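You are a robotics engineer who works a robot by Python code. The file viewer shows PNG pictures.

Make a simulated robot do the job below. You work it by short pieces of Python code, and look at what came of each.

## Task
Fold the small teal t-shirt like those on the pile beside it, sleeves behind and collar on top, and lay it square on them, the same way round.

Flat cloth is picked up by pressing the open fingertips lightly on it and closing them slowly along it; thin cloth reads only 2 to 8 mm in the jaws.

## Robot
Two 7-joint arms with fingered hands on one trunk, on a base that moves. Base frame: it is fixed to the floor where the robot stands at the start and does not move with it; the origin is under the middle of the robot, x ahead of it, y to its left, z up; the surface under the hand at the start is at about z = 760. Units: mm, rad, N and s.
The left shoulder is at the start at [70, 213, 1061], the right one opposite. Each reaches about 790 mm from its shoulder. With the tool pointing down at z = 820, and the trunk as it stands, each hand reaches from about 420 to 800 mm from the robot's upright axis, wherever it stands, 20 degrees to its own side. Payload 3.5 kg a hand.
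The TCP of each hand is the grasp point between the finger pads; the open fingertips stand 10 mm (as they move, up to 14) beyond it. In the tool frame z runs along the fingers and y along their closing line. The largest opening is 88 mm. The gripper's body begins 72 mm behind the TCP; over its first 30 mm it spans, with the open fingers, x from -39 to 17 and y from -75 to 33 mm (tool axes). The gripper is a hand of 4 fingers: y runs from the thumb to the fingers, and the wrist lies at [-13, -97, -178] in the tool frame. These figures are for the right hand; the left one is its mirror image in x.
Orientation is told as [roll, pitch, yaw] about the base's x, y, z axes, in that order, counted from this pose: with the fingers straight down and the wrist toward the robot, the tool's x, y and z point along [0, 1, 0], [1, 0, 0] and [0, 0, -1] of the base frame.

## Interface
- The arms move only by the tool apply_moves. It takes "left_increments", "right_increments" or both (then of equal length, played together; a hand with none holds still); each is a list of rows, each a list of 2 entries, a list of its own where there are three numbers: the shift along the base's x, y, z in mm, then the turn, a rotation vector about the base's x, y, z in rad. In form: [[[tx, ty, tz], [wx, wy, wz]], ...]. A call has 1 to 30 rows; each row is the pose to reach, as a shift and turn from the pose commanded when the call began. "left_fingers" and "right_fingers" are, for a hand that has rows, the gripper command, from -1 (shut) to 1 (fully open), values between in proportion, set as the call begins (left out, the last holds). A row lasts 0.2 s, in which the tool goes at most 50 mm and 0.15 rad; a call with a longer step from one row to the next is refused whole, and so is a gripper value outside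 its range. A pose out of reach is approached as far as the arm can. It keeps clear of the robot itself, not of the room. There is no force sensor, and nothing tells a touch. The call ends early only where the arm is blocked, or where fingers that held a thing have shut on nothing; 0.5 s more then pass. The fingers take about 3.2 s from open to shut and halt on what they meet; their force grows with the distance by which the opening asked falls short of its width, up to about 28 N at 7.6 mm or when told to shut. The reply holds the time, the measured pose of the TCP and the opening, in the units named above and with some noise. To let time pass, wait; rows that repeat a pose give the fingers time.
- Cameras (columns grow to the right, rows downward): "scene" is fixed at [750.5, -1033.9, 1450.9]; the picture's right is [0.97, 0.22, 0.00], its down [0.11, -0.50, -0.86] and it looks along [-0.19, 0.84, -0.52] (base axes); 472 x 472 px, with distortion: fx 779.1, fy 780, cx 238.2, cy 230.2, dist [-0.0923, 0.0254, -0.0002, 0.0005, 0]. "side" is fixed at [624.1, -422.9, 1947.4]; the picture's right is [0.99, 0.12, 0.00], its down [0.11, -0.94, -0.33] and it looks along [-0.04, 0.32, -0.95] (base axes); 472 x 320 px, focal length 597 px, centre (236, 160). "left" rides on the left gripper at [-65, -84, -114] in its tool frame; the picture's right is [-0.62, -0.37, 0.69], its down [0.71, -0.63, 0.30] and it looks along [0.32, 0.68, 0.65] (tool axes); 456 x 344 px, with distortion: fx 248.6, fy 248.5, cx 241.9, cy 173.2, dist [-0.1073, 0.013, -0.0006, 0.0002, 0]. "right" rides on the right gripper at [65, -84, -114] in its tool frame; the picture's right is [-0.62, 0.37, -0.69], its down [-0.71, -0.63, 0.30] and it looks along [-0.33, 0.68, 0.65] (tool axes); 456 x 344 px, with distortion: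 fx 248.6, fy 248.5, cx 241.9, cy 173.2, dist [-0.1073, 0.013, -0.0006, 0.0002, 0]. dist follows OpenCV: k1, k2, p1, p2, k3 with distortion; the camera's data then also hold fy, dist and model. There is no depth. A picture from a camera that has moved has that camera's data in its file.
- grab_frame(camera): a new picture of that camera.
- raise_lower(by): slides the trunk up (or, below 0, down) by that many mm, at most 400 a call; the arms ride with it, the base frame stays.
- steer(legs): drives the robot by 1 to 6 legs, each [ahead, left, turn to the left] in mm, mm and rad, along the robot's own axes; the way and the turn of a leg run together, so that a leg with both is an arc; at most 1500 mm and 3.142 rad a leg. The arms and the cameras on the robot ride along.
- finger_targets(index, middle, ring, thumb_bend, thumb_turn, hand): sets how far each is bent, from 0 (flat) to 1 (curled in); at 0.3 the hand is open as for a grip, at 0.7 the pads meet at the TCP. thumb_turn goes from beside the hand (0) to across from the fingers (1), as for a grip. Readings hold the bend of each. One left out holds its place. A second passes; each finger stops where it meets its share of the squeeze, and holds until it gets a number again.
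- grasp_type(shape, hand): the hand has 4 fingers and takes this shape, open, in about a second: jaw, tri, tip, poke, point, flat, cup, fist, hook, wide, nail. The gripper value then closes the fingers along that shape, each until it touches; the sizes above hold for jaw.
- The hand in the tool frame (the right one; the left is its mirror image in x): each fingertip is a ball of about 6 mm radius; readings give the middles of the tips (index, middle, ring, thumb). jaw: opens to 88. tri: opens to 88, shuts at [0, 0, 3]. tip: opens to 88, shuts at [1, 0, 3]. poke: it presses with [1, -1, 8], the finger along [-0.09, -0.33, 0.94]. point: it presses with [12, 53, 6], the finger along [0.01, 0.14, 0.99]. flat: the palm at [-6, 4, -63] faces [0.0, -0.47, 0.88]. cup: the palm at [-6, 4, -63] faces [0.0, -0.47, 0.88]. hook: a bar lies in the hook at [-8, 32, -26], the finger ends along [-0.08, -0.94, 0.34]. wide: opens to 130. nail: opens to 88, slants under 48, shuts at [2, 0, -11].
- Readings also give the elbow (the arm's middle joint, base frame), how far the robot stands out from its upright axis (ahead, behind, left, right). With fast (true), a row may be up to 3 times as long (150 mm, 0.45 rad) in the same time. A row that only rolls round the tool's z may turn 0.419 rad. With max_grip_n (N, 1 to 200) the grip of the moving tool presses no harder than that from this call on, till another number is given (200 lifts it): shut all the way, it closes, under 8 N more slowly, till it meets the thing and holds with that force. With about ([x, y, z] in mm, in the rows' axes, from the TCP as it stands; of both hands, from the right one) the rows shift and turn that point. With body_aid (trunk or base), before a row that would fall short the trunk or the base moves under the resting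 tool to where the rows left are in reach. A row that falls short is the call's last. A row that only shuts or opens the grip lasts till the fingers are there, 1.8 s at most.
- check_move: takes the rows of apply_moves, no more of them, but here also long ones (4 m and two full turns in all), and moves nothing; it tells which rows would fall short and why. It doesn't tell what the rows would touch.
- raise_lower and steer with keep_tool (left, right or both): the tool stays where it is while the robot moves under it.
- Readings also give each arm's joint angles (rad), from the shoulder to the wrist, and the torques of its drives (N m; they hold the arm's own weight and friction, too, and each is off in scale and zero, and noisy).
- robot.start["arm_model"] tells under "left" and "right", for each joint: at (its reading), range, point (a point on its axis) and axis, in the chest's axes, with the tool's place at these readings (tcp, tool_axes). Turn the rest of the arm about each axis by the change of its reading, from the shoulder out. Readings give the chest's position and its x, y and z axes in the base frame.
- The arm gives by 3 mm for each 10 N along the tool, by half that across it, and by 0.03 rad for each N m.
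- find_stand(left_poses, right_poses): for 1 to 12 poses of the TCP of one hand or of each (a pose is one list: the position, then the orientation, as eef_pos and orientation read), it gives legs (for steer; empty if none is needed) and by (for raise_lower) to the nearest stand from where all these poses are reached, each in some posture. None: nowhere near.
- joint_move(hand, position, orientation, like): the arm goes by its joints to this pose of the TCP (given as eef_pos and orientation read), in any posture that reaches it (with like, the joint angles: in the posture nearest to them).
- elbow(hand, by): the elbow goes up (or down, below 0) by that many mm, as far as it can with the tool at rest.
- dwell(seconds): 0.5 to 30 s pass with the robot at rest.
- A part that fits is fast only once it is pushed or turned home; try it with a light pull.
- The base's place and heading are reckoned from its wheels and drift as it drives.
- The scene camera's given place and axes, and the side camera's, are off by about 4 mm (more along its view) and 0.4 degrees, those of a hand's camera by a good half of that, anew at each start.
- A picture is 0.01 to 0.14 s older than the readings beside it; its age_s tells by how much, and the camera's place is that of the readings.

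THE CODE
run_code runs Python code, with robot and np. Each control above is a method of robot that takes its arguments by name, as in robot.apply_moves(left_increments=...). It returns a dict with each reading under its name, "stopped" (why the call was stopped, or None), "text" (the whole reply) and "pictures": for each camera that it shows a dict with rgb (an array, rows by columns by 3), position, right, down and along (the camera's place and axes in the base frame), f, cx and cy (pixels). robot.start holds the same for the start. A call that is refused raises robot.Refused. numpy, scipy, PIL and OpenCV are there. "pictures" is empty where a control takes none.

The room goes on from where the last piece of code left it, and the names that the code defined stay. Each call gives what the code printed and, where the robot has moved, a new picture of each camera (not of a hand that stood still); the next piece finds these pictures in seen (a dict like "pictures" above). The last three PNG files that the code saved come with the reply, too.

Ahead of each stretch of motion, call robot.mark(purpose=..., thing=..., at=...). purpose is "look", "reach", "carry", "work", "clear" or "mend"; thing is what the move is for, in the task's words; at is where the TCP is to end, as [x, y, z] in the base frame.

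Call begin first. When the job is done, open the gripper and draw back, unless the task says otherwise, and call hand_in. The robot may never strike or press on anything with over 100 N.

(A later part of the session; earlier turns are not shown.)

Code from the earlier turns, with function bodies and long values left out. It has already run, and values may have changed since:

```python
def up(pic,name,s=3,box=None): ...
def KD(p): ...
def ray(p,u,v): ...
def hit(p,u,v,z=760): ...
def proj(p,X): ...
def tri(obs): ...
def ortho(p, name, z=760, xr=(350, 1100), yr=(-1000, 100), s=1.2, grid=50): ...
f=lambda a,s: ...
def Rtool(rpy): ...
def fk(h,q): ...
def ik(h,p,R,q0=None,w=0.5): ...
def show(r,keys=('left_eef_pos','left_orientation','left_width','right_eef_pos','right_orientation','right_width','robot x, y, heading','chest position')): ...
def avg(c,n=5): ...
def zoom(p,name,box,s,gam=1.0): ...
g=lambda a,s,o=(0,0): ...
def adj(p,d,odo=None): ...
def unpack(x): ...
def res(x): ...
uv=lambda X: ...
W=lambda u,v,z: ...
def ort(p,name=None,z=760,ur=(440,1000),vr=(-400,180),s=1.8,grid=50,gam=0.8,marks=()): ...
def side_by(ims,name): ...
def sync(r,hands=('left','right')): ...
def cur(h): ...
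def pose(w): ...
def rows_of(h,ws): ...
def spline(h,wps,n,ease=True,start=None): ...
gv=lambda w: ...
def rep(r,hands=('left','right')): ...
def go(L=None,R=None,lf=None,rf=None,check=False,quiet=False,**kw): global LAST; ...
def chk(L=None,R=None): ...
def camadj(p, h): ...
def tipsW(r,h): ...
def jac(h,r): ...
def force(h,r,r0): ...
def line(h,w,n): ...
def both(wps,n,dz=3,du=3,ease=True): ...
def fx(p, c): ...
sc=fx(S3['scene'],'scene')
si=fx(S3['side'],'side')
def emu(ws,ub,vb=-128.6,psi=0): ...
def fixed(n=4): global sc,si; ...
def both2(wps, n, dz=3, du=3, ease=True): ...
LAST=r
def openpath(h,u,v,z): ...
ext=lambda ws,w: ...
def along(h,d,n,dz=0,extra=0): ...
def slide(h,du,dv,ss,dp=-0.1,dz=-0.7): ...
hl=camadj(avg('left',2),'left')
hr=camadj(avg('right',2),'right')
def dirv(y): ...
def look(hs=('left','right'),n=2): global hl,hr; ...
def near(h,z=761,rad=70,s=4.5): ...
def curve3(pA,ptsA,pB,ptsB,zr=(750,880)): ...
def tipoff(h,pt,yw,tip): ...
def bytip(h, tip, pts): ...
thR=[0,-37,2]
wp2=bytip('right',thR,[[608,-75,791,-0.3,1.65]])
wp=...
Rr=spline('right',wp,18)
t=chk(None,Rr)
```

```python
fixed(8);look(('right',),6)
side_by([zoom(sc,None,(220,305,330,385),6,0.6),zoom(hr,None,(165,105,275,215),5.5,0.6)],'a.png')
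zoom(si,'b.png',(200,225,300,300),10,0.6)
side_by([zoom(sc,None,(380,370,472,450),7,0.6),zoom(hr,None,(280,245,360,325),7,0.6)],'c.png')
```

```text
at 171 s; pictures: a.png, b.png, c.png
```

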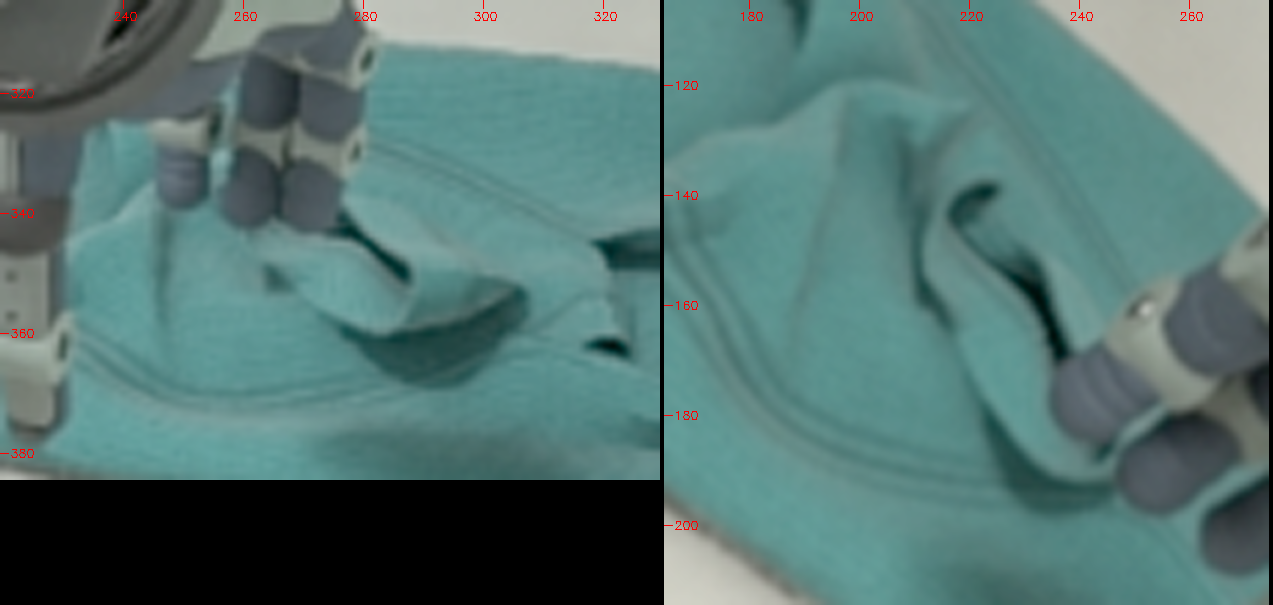

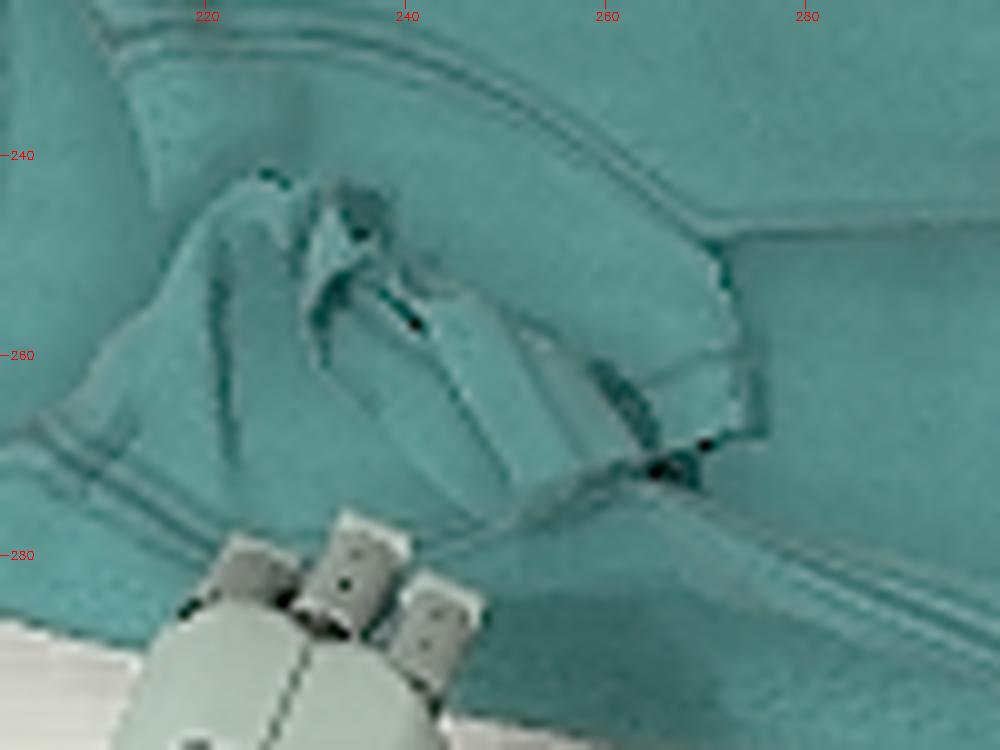

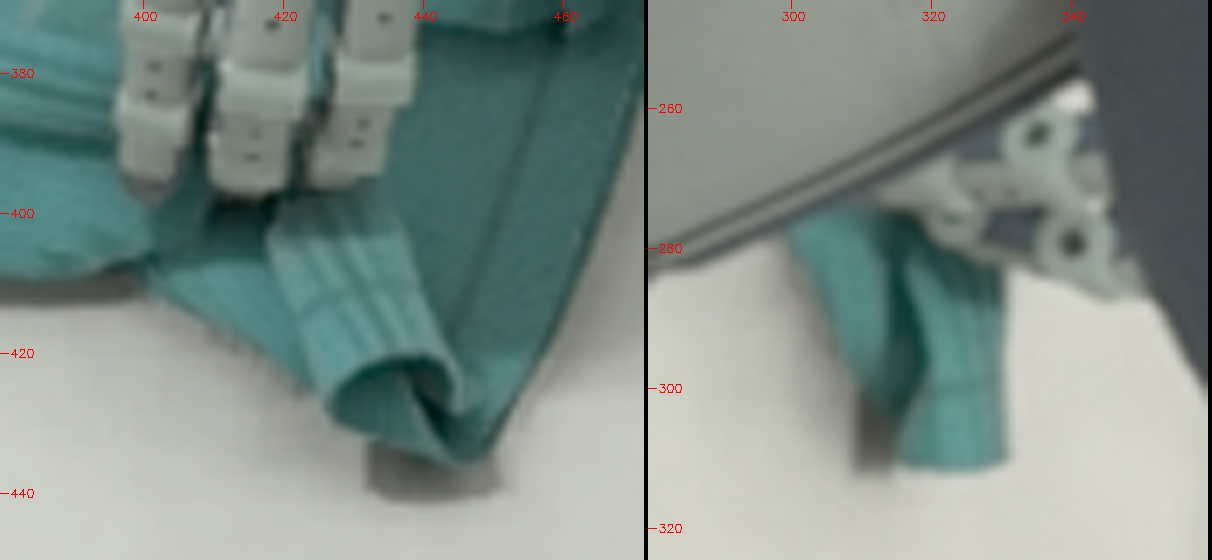

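```python
def T(*o):
    X_,e=tri(list(o));print(uv(X_).round(1),[x.tolist() for x in e])
T((sc,283.5,360),(si,249,277));T((sc,288,351),(si,251,273));T((sc,307,353),(si,264,271));T((sc,277,338),(si,246,253.5))
T((sc,436,420.5),(hr,324,311));T((sc,426.5,428),(hr,315,311));T((sc,400,407),(hr,300,279))
side_by([ort(hl,z=765,ur=(720,920),vr=(-260,-60),s=3,grid=20),ort(sc,z=761,ur=(720,920),vr=(-260,-60),s=3,grid=20)],'a.png')
```

```text
[ 663.  -176.6  788.4] [[0.7, -0.0], [-0.5, 0.0]]
[ 665.7 -169.5  798.7] [[0.1, -0.0], [-0.1, 0.0]]
[ 688.7 -159.   793.6] [[0.3, -0.0], [-0.2, 0.0]]
[ 643.7 -134.8  787.9] [[2.8, -0.1], [-1.9, 0.1]]
[ 864.3 -220.8  784.2] [[-1.2, 2.6], [2.1, -1.5]]
[ 855.5 -225.1  775.1] [[-0.7, 1.4], [1.1, -0.8]]
[ 818.6 -196.9  770.9] [[-0.9, 2.0], [1.6, -1.2]]
at 171 s; pictures: a.png
```

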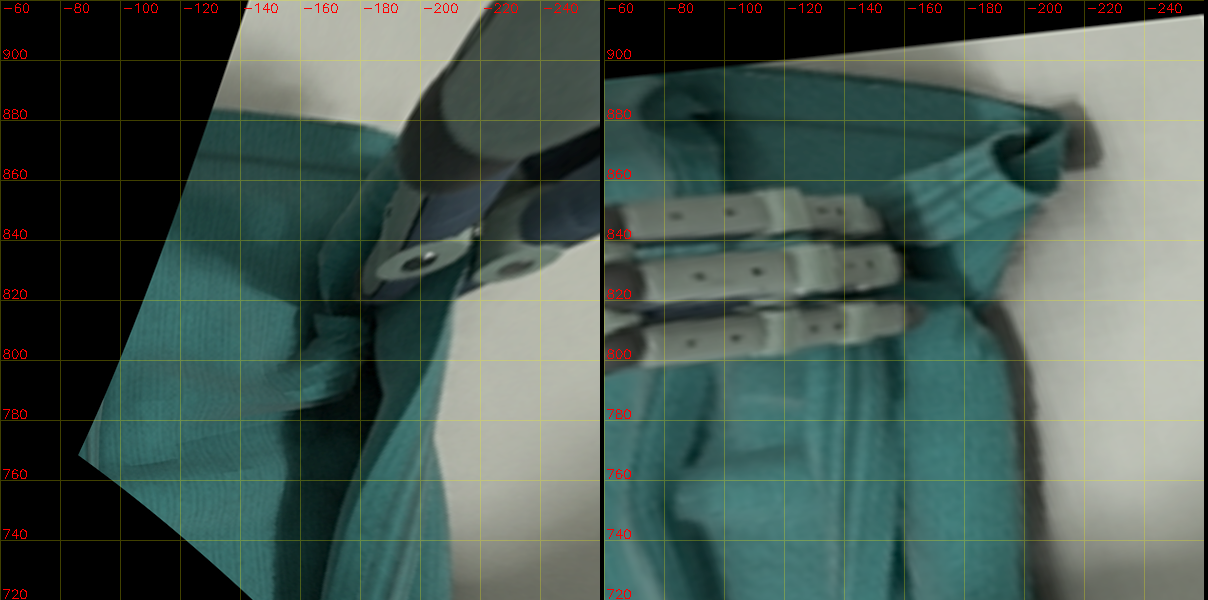

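```python
robot.mark(purpose='mend',thing='right hem corner and cuff of the teal t-shirt',at=W(862,-222,790).round().tolist())
a=cur('left')
L=[a,a+[0,0,1,0,0.03,0],a+[0,0,4,0,0.08,0],a+[0,0,12,0,0.14,0]]
L+=list(spline('left',[[805,-170,835,0,0,-1.5],[730,-160,850,0,0.15,-1.5],[664,-172,822,0,0.25,-1.5]],16,start=L[-1]))
Rr=[cur('right')]*4+list(spline('right',[[680,-340,870,0,0,1.2],[790,-350,865,0,0,0.95],[850,-275,835,0,0,0.85]],16))
t=chk(L,Rr);print(t)
if 'every row' in t:
    r=go(L,Rr,gv(40),gv(44))
    look();fixed(3)
    up(hl,'a.png',2.5);up(hr,'b.png',2.5);zoom(sc,'c.png',(170,270,472,472),4,0.7)
```

```text
every row is in reach
t 176.1 stopped: None chest z 1060.4
  left meas [ 661.6 -171.9  823.7] [ 0.002  0.245 -1.5  ] err [-2.4  0.1  1.7] w 40.6 tq [13.49, 3.02, 3.5, -3.07, -0.72, 0.19, -0.01] 
     tips [[-4.7, 26.1, 2.7], [8.0, 26.1, 3.2], [22.7, 26.0, -0.6], [-0.8, -27.2, 2.7]] bend [0.52, 0.51, 0.52, 0.52, 1.0]
  right meas [ 847.7 -274.7  835.9] [ 0.003 -0.003  0.856] err [-2.3  0.3  0.9] w 43.1 tq [14.22, -1.95, 4.01, -3.59, -0.8, 0.23, 0.0] 
     tips [[4.9, 27.9, 3.3], [-9.5, 28.2, 2.7], [-23.2, 29.3, 0.0], [0.4, -27.8, 2.1]] bend [0.5, 0.5, 0.5, 0.5, 1.0]
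at 176 s; pictures: scene, right, left, side, a.png, b.png, c.png
```

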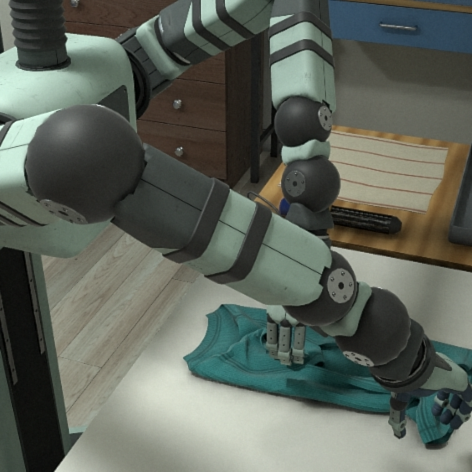

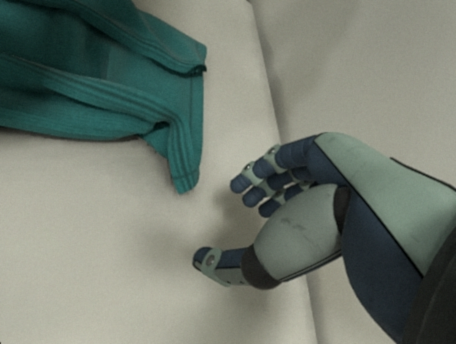

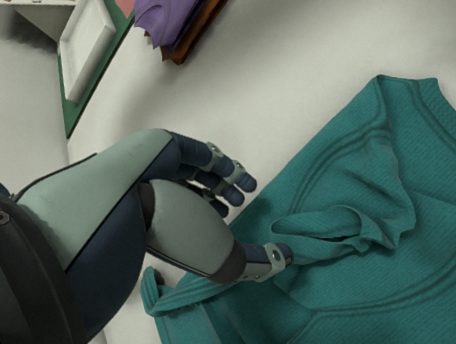

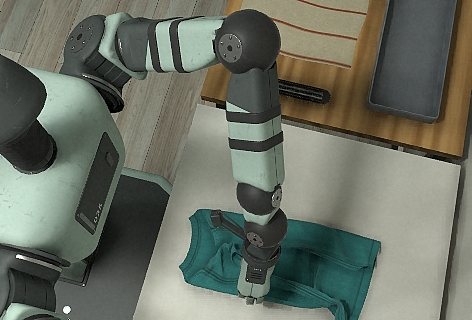

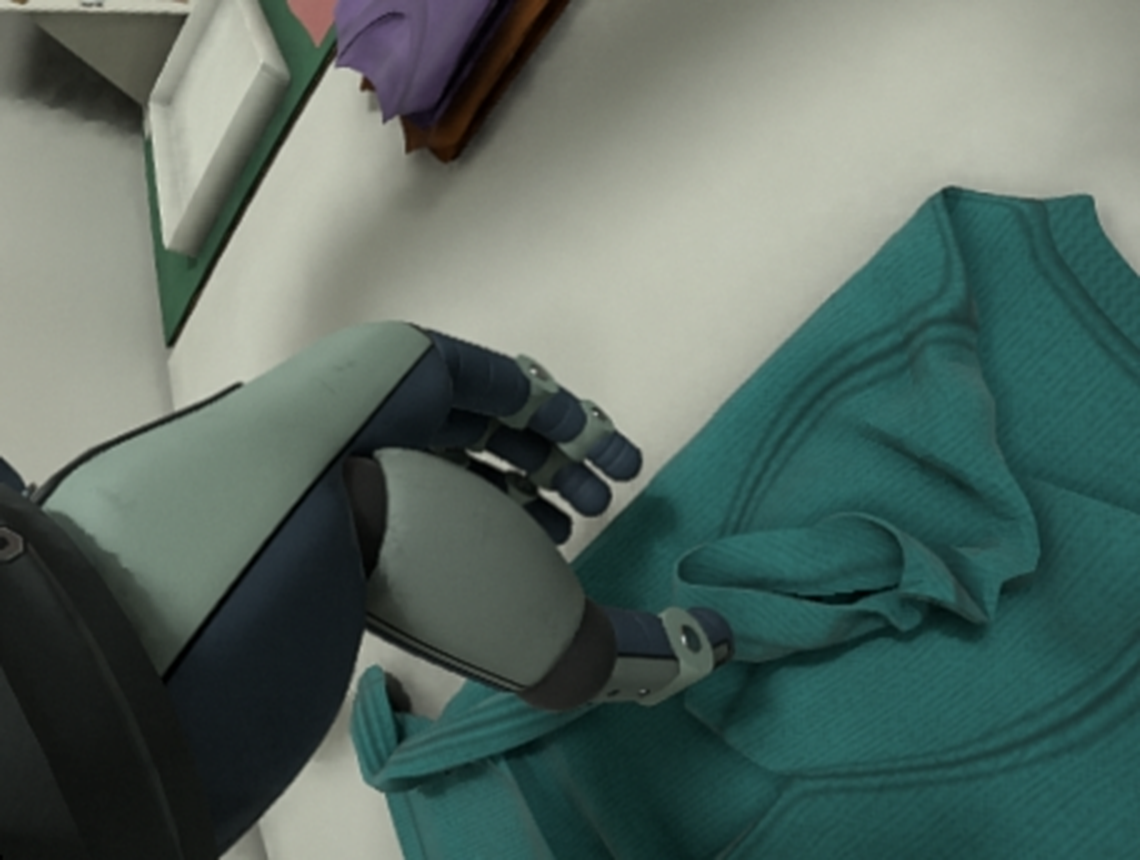

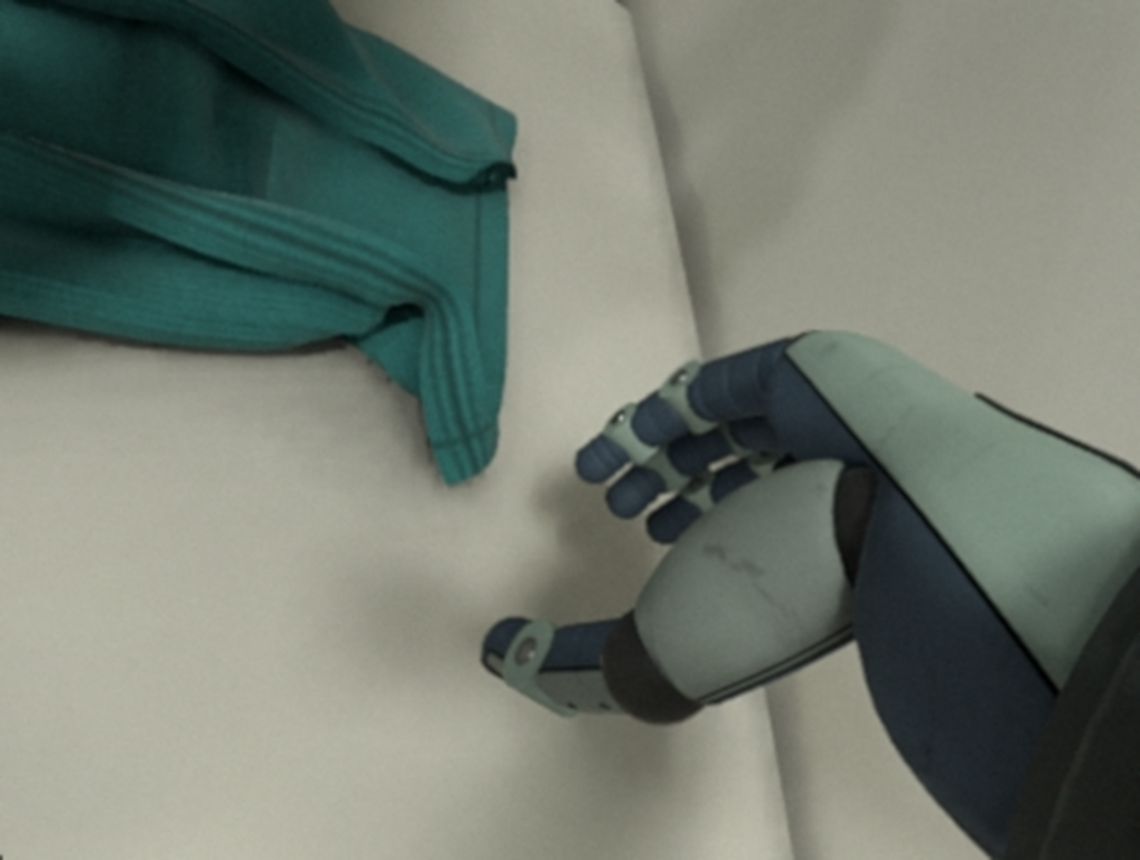

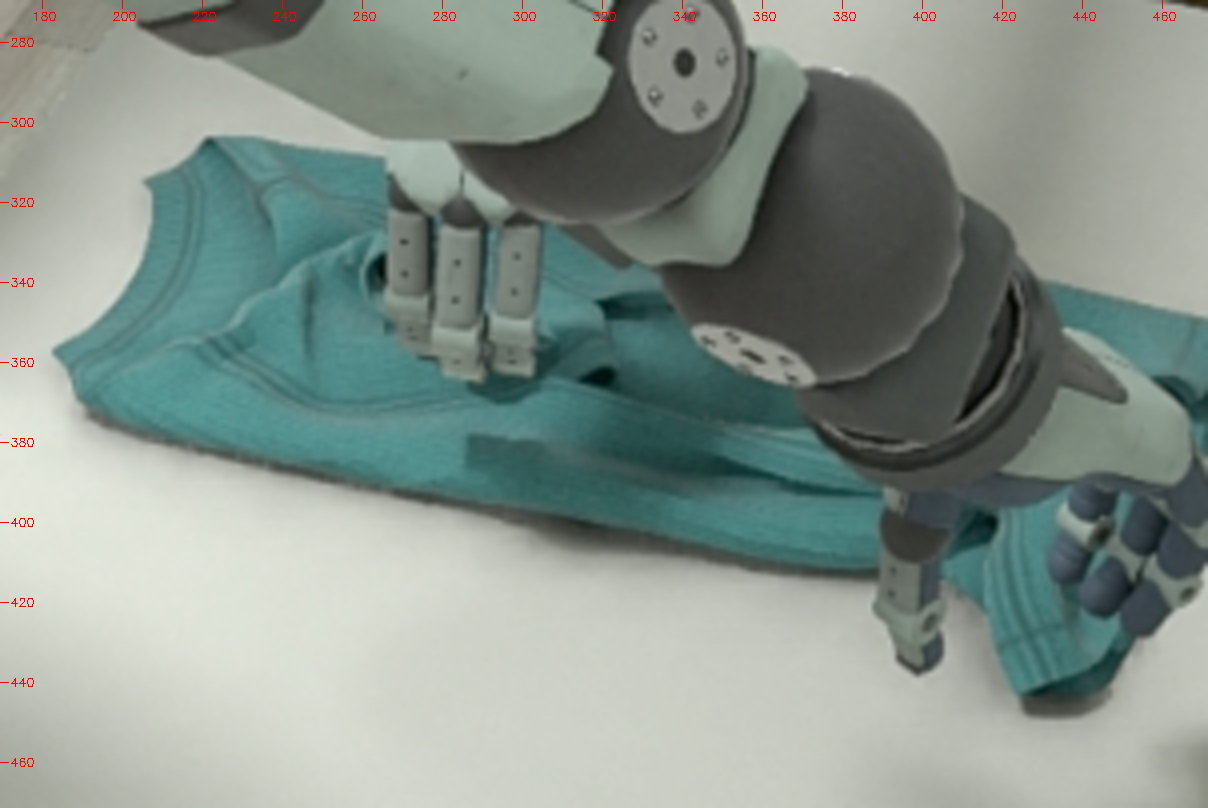

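```python
midL=[8,26,3]
wp=bytip('left',midL,[[668,-200,795,0.28,-1.5],[668,-193,783,0.3,-1.5],[667,-165,783,0.3,-1.5],[663,-130,781,0.3,-1.5],[657,-104,778,0.3,-1.5]])
L=spline('left',wp,14)
t=chk(L);print(t)
if 'every row' in t:
    r0_=r=go(L,None);print(tipsW(r,'left').round(1))
    look();fixed(3)
    up(hl,'a.png',2.5);zoom(sc,'c.png',(170,270,472,472),4,0.7)
    T((sc,*g((1022,695),4,(170,270))),(hr,*g((447,484),2.5)));T((sc,*g((1100,675),4,(170,270))),(hr,*g((495,455),2.5)))
    ort(hr,'b.png',z=768,ur=(740,940),vr=(-280,-20),s=3.5,grid=20)
```

```text
every row is in reach
t 179.1 stopped: None chest z 1060.4
  left meas [645.  -80.9 789.8] [ 0.002  0.297 -1.5  ] err [-2.4 -0.2  1.3] w 40.6 tq [12.5, 1.44, 2.99, -2.25, -0.68, 0.1, -0.03] 
     tips [[-4.7, 26.1, 2.7], [8.0, 26.1, 3.2], [22.7, 26.0, -0.6], [-0.8, -27.2, 2.7]] bend [0.52, 0.51, 0.52, 0.52, 1.0]
[[ 642.  -105.4  779.6]
 [ 654.6 -104.3  779.1]
 [ 669.4 -104.3  782.8]
 [ 642.3  -54.2  795.2]]
[ 857.3 -237.7  763.7] [[-0.7, 0.5], [0.9, -0.7]]
[ 877.9 -224.9  765.8] [[-1.0, 1.0], [1.3, -1.2]]
at 179 s; pictures: scene, left, side, a.png, c.png, b.png
```

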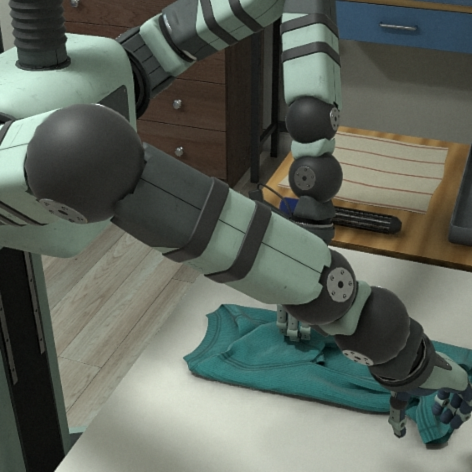

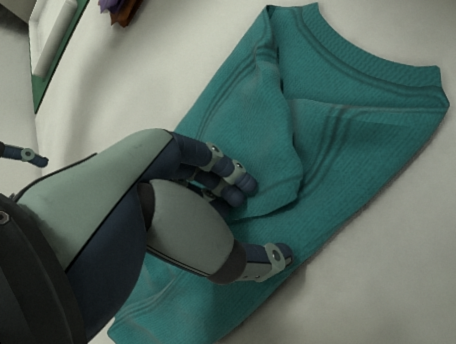

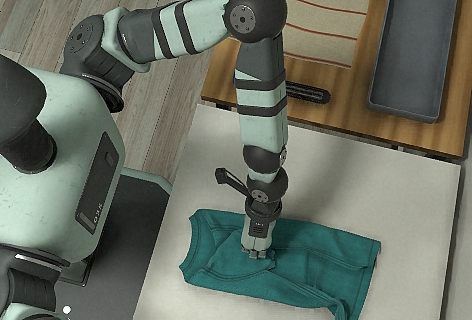

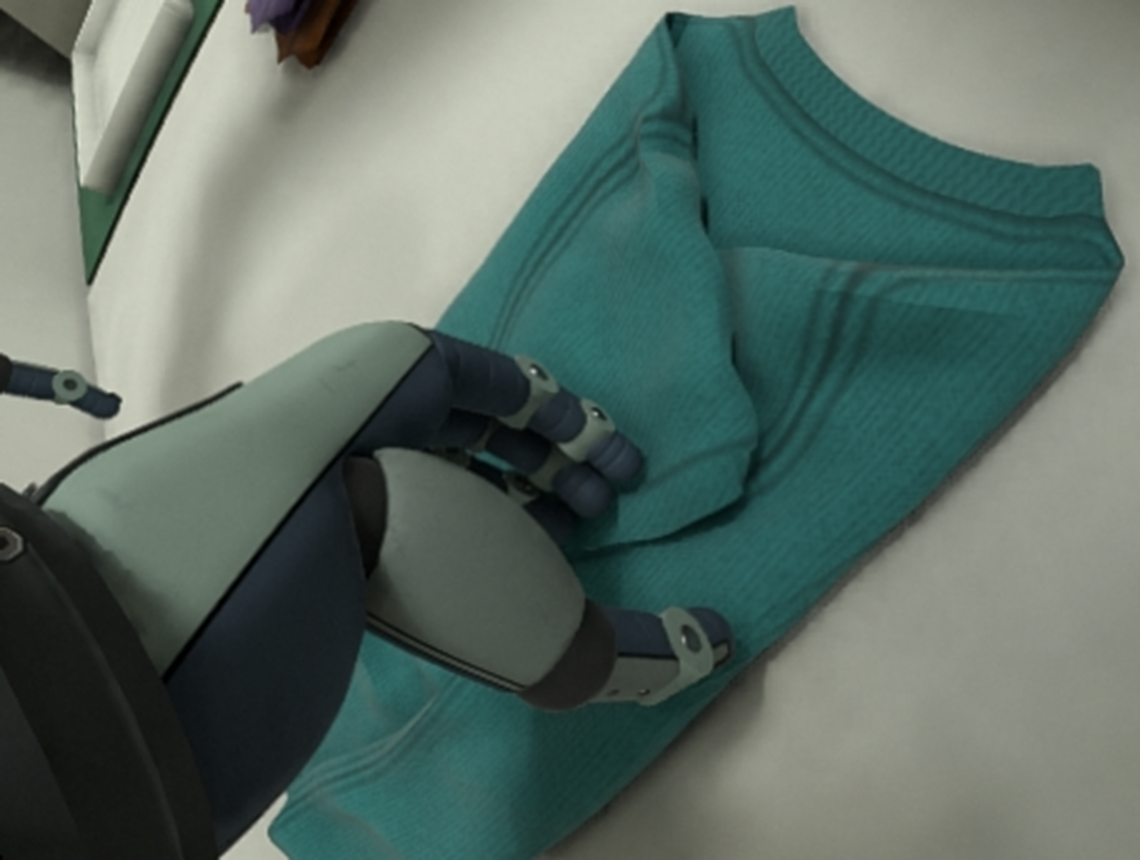

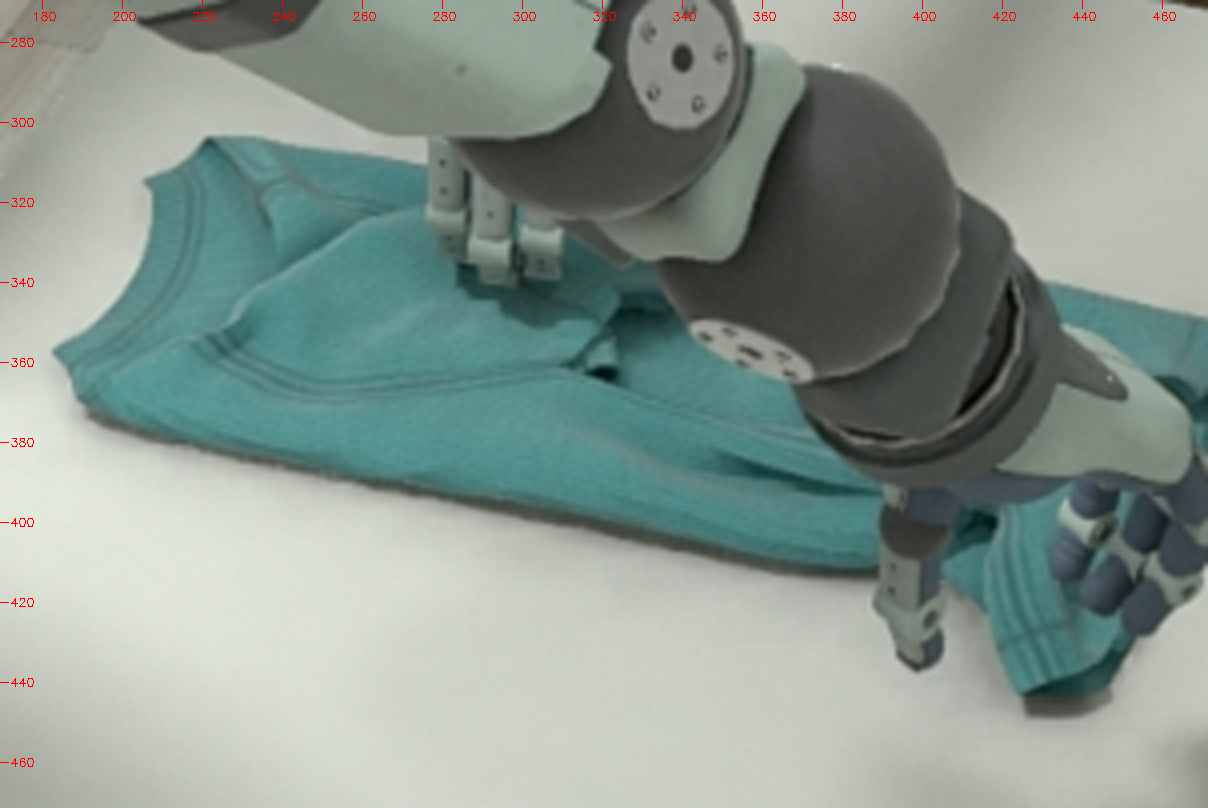

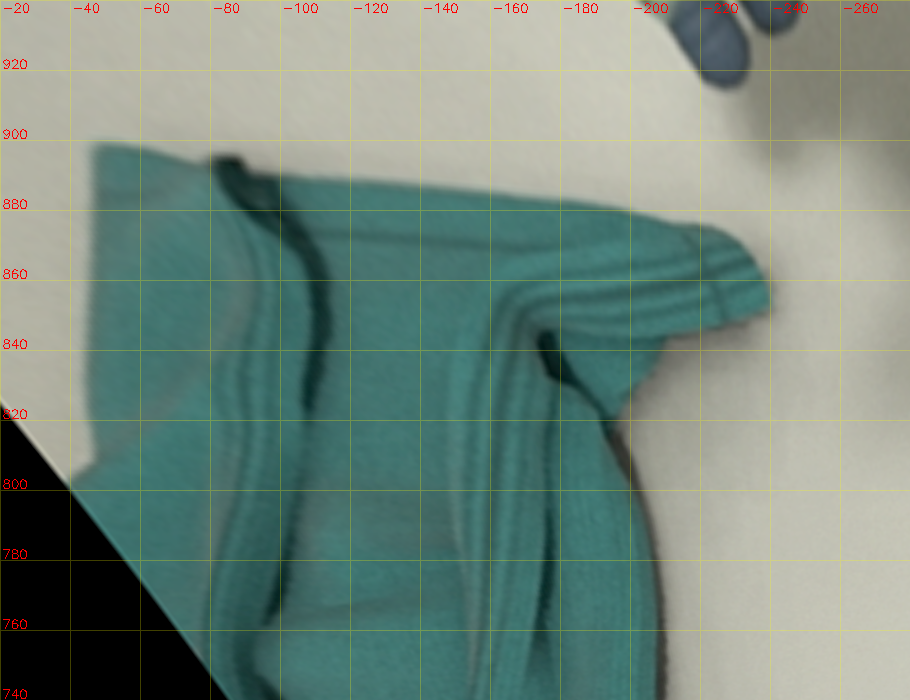

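```python
L=spline('left',[cur('left')+[0,0,-12,0,0,0]],4);L=list(L)+[L[-1]]*6
Rr=spline('right',[[858,-232,808,0,0,0.35],[861,-222,790,0,0,0.15],[861,-222,776,0,0,0.12]],10)
t=chk(list(L)+[L[-1]]*3,list(Rr)+[[875,-215,805,0,0,0.6],[895,-190,818,0,0,1.2],[900,-165,790,0,0.1,1.5]]);print(t)
if 'every row' in t:
    r=go(L,Rr);print(force('left',r,r0_).round(1),tipsW(r,'left').round(1).tolist(),tipsW(r,'right').round(1).tolist())
    look(('right',));fixed(3)
    zoom(hr,'a.png',(60,80,360,344),3.5,0.7);zoom(sc,'c.png',(330,330,472,472),5,0.7)
```

```text
every row is in reach
t 181.6 stopped: None chest z 1060.3
  left meas [645.  -81.  779.7] [ 0.002  0.292 -1.5  ] err [-2.4 -0.3  3.2] w 40.0 tq [11.13, 0.75, 2.09, -1.79, -0.17, -0.04, -0.02] 
     tips [[-5.2, 25.1, 3.0], [8.0, 26.1, 3.2], [22.7, 26.0, -0.6], [-0.8, -27.2, 2.7]] bend [0.52, 0.52, 0.52, 0.52, 1.0]
  right meas [ 858.8 -220.8  777.1] [ 0.    -0.001  0.118] err [-2.2  1.2  1.1] w 43.1 tq [14.62, 0.78, 3.62, -3.31, -0.18, 0.28, 0.02] 
     tips [[4.9, 27.9, 3.3], [-9.5, 28.2, 2.7], [-23.2, 29.3, 0.0], [0.4, -27.8, 2.1]] bend [0.5, 0.5, 0.5, 0.5, 1.0]
[ 0.4 -0.9  3.8] [[641.4, -104.5, 769.6], [654.7, -104.5, 769.1], [669.4, -104.4, 772.8], [642.3, -54.3, 784.9]] [[886.0, -212.6, 773.8], [888.0, -226.9, 774.4], [890.7, -240.4, 777.1], [831.2, -223.7, 775.0]]
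at 182 s; pictures: scene, right, left, side, a.png, c.png
```

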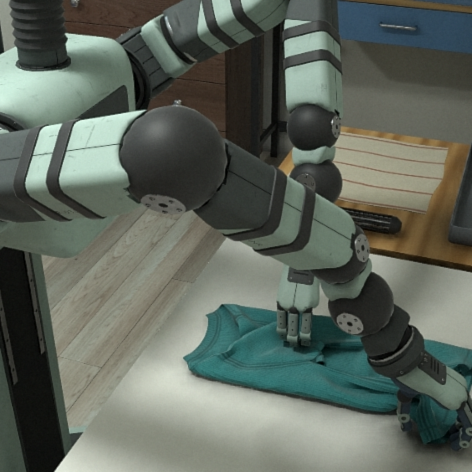

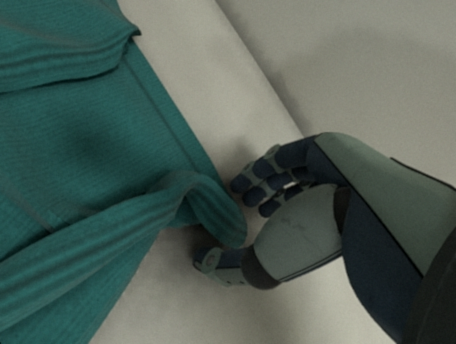

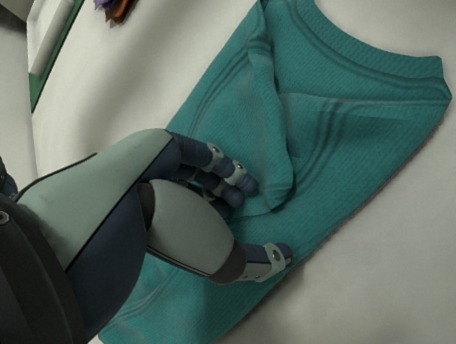

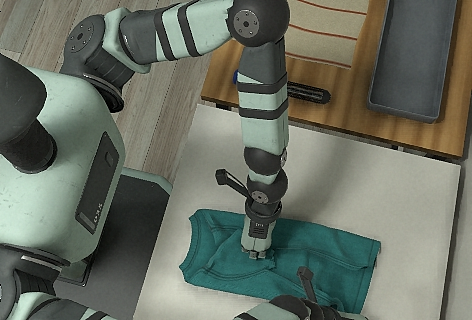

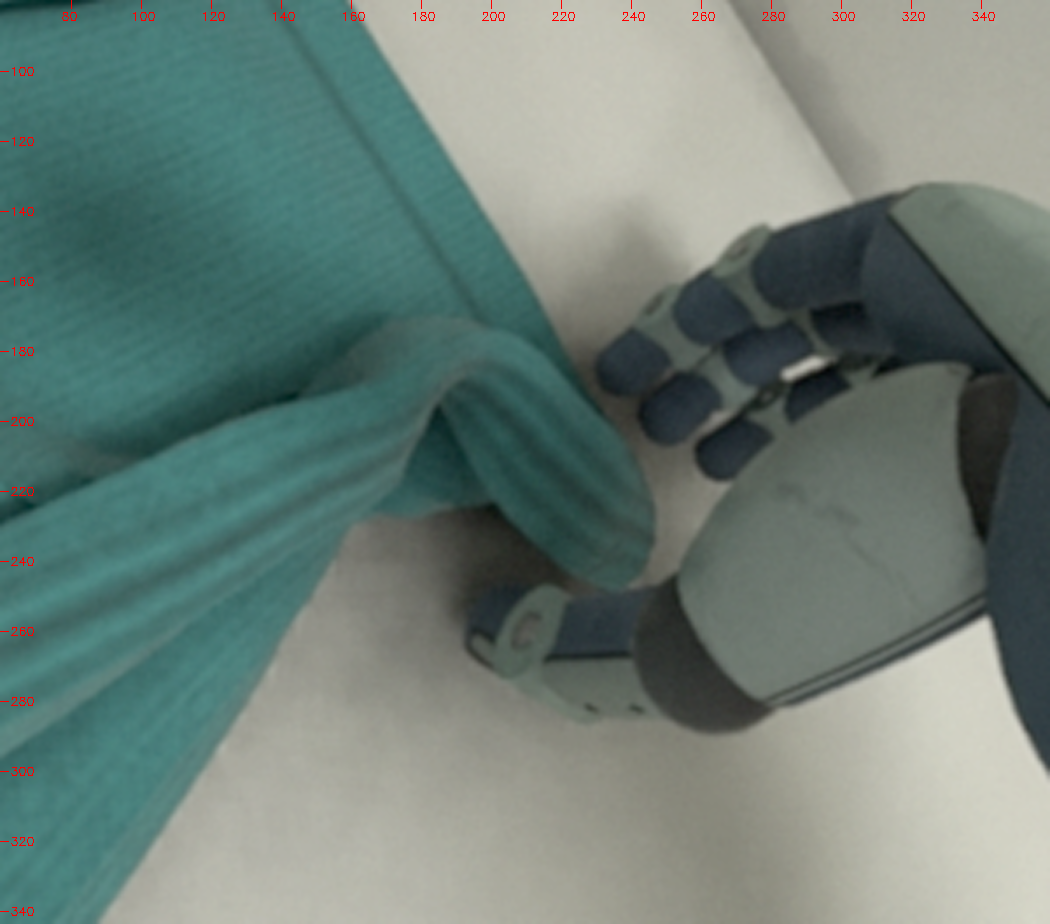

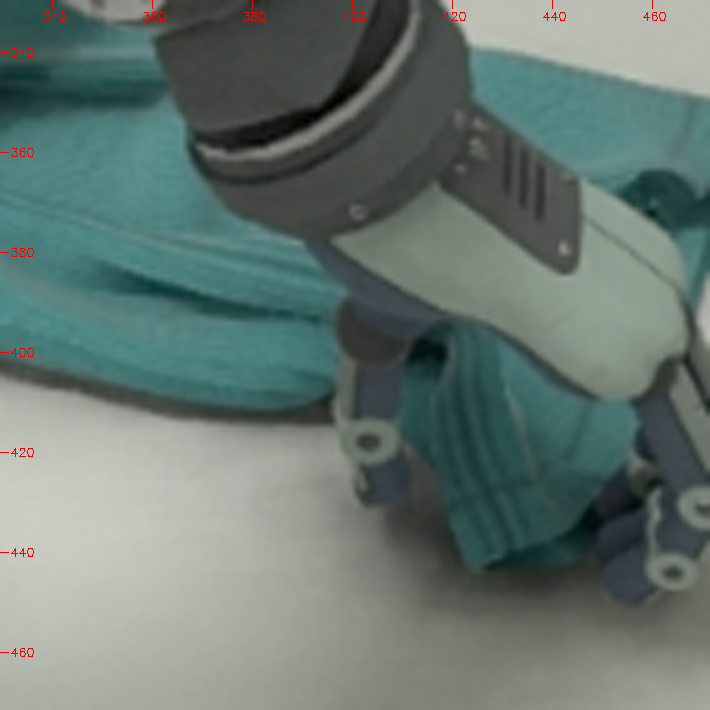

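```python
r=go(None,line('right',[862,-223,774,0,0,0.12],3)+[[862,-223,774,0,0,0.12]]*6,None,-1)
if r['right_fingertips'][3][1]<-4:
    Rr=spline('right',[[868,-222,792,0,0,0.35],[882,-212,808,0,0,0.8],[894,-196,816,0,0,1.25]],10)
    r=go(None,Rr)
look(('right',));fixed(3)
up(hr,'a.png',2.5);zoom(sc,'c.png',(250,290,472,472),4.5,0.7);ort(si,'b.png',z=766,ur=(480,940),vr=(-260,0),s=2.1,grid=20);
```

```text
t 185.7 stopped: None chest z 1060.3
  right meas [ 859.2 -221.6  775.4] [ 0.    -0.001  0.118] err [-2.8  1.4  1.4] w 0.0 tq [14.88, 0.37, 3.36, -3.06, -0.24, 0.35, -0.02] 
     tips [[6.2, 2.5, 4.3], [-9.4, -1.4, 3.9], [-23.2, -1.4, -0.1], [0.4, -8.0, 3.5]] bend [0.7, 0.72, 0.72, 0.7, 1.0]
t 188.2 stopped: None chest z 1060.3
  right meas [ 891.6 -195.1  817. ] [ 0.    -0.002  1.256] err [-2.4  0.9  1. ] w 0.0 tq [17.18, 0.18, 2.93, -4.21, -0.74, 0.24, 0.0] 
     tips [[6.2, 2.5, 4.3], [-9.0, -2.5, 2.8], [-23.2, -1.4, -0.1], [1.2, -8.1, 3.2]] bend [0.69, 0.72, 0.72, 0.7, 1.0]
at 188 s; pictures: scene, right, side, a.png, c.png, b.png
```

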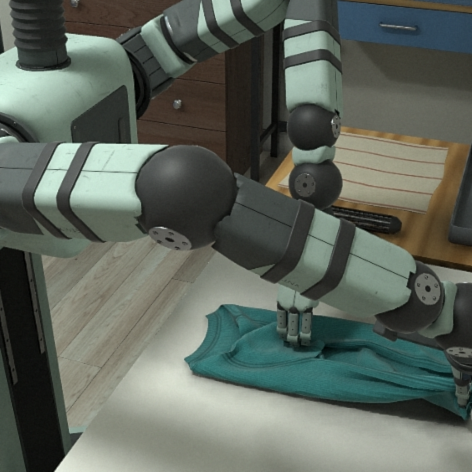

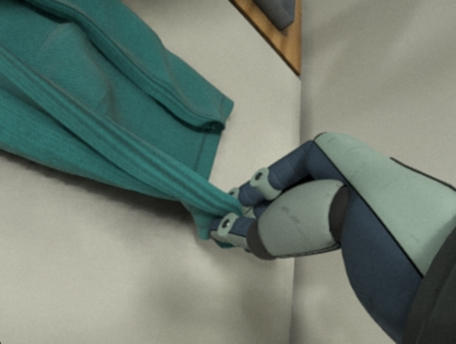

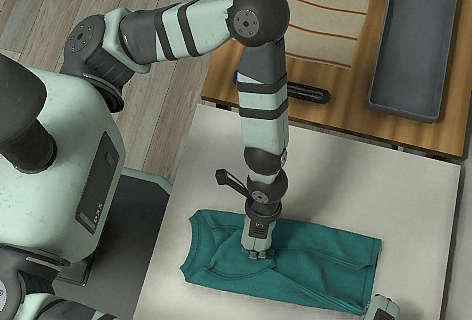

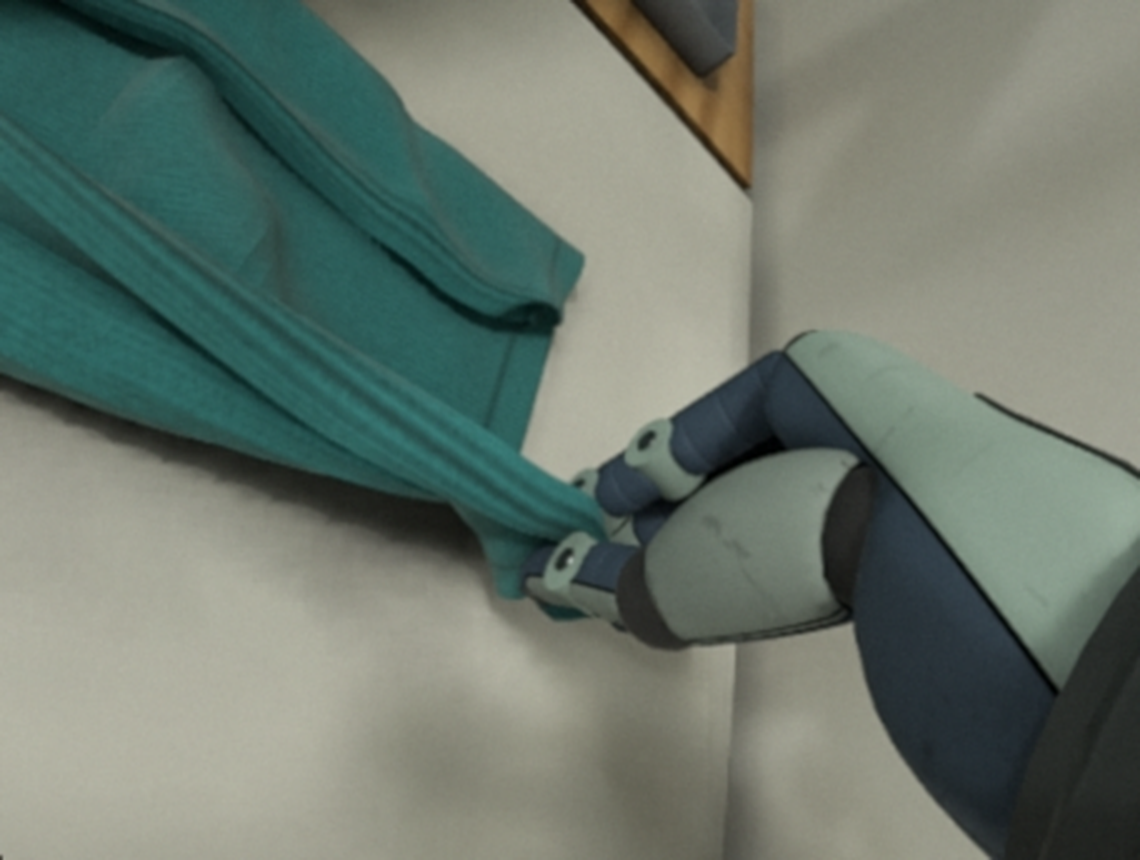

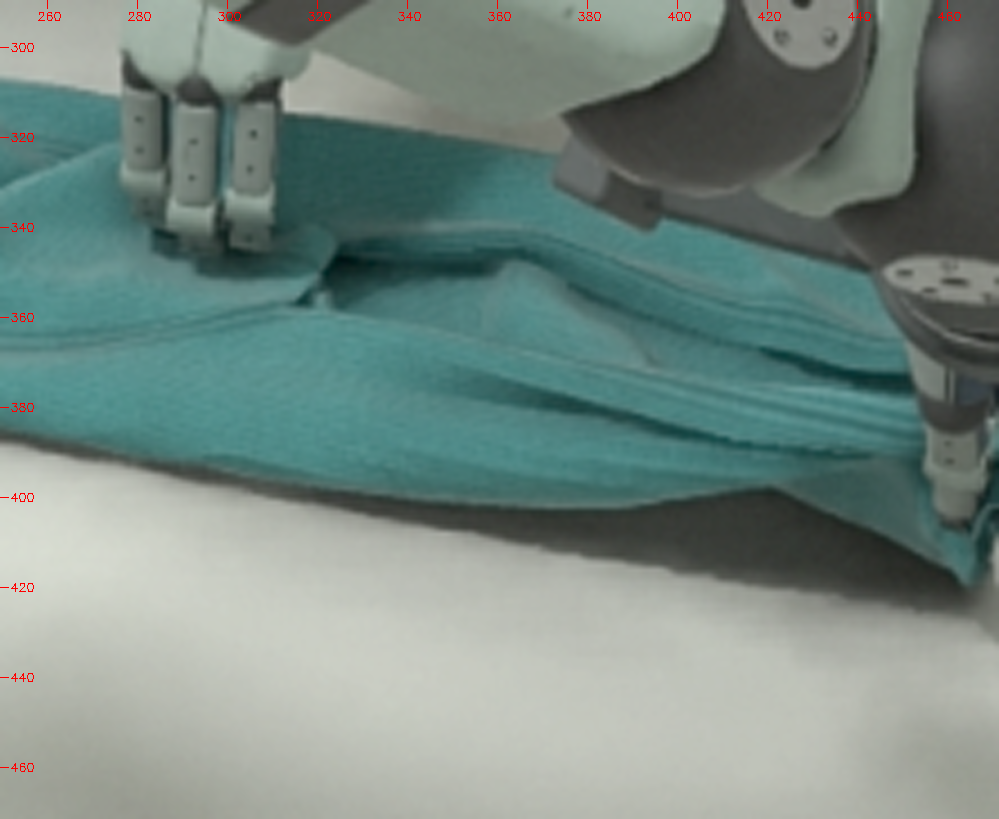

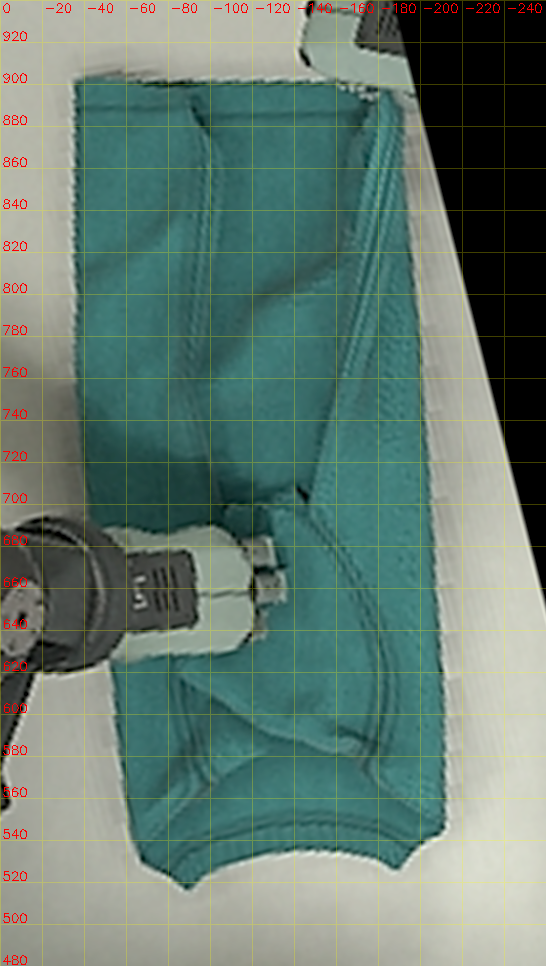

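```python
import inspect
print(cur('left'),cur('right'))
```

```text
[647.326 -80.674 776.55    0.      0.3    -1.5  ] [ 894.   -196.    816.      0.      0.      1.25]
at 188 s; pictures: none, as the robot has not moved
```

```python
fixed(4);look(n=3)
a=ort(si,z=765,ur=(470,990),vr=(-300,60),s=1.9)
b=ort(sc,z=765,ur=(470,990),vr=(-300,60),s=1.9)
side_by([a,b],'a.png')
side_by([zoom(hl,None,(0,0,456,344),1.8,0.8),zoom(hr,None,(0,0,456,344),1.8,0.8)],'b.png')
side_by([zoom(sc,None,(100,60,400,330),3,0.8),zoom(si,None,(140,100,400,320),3,0.8)],'c.png')
print(tipsW(LAST,'right').round(1))
```

```text
[[ 886.5 -190.8  812.7]
 [ 899.4 -200.3  814.2]
 [ 913.3 -203.7  817.1]
 [ 888.  -202.5  813.8]]
at 188 s; pictures: a.png, b.png, c.png
```

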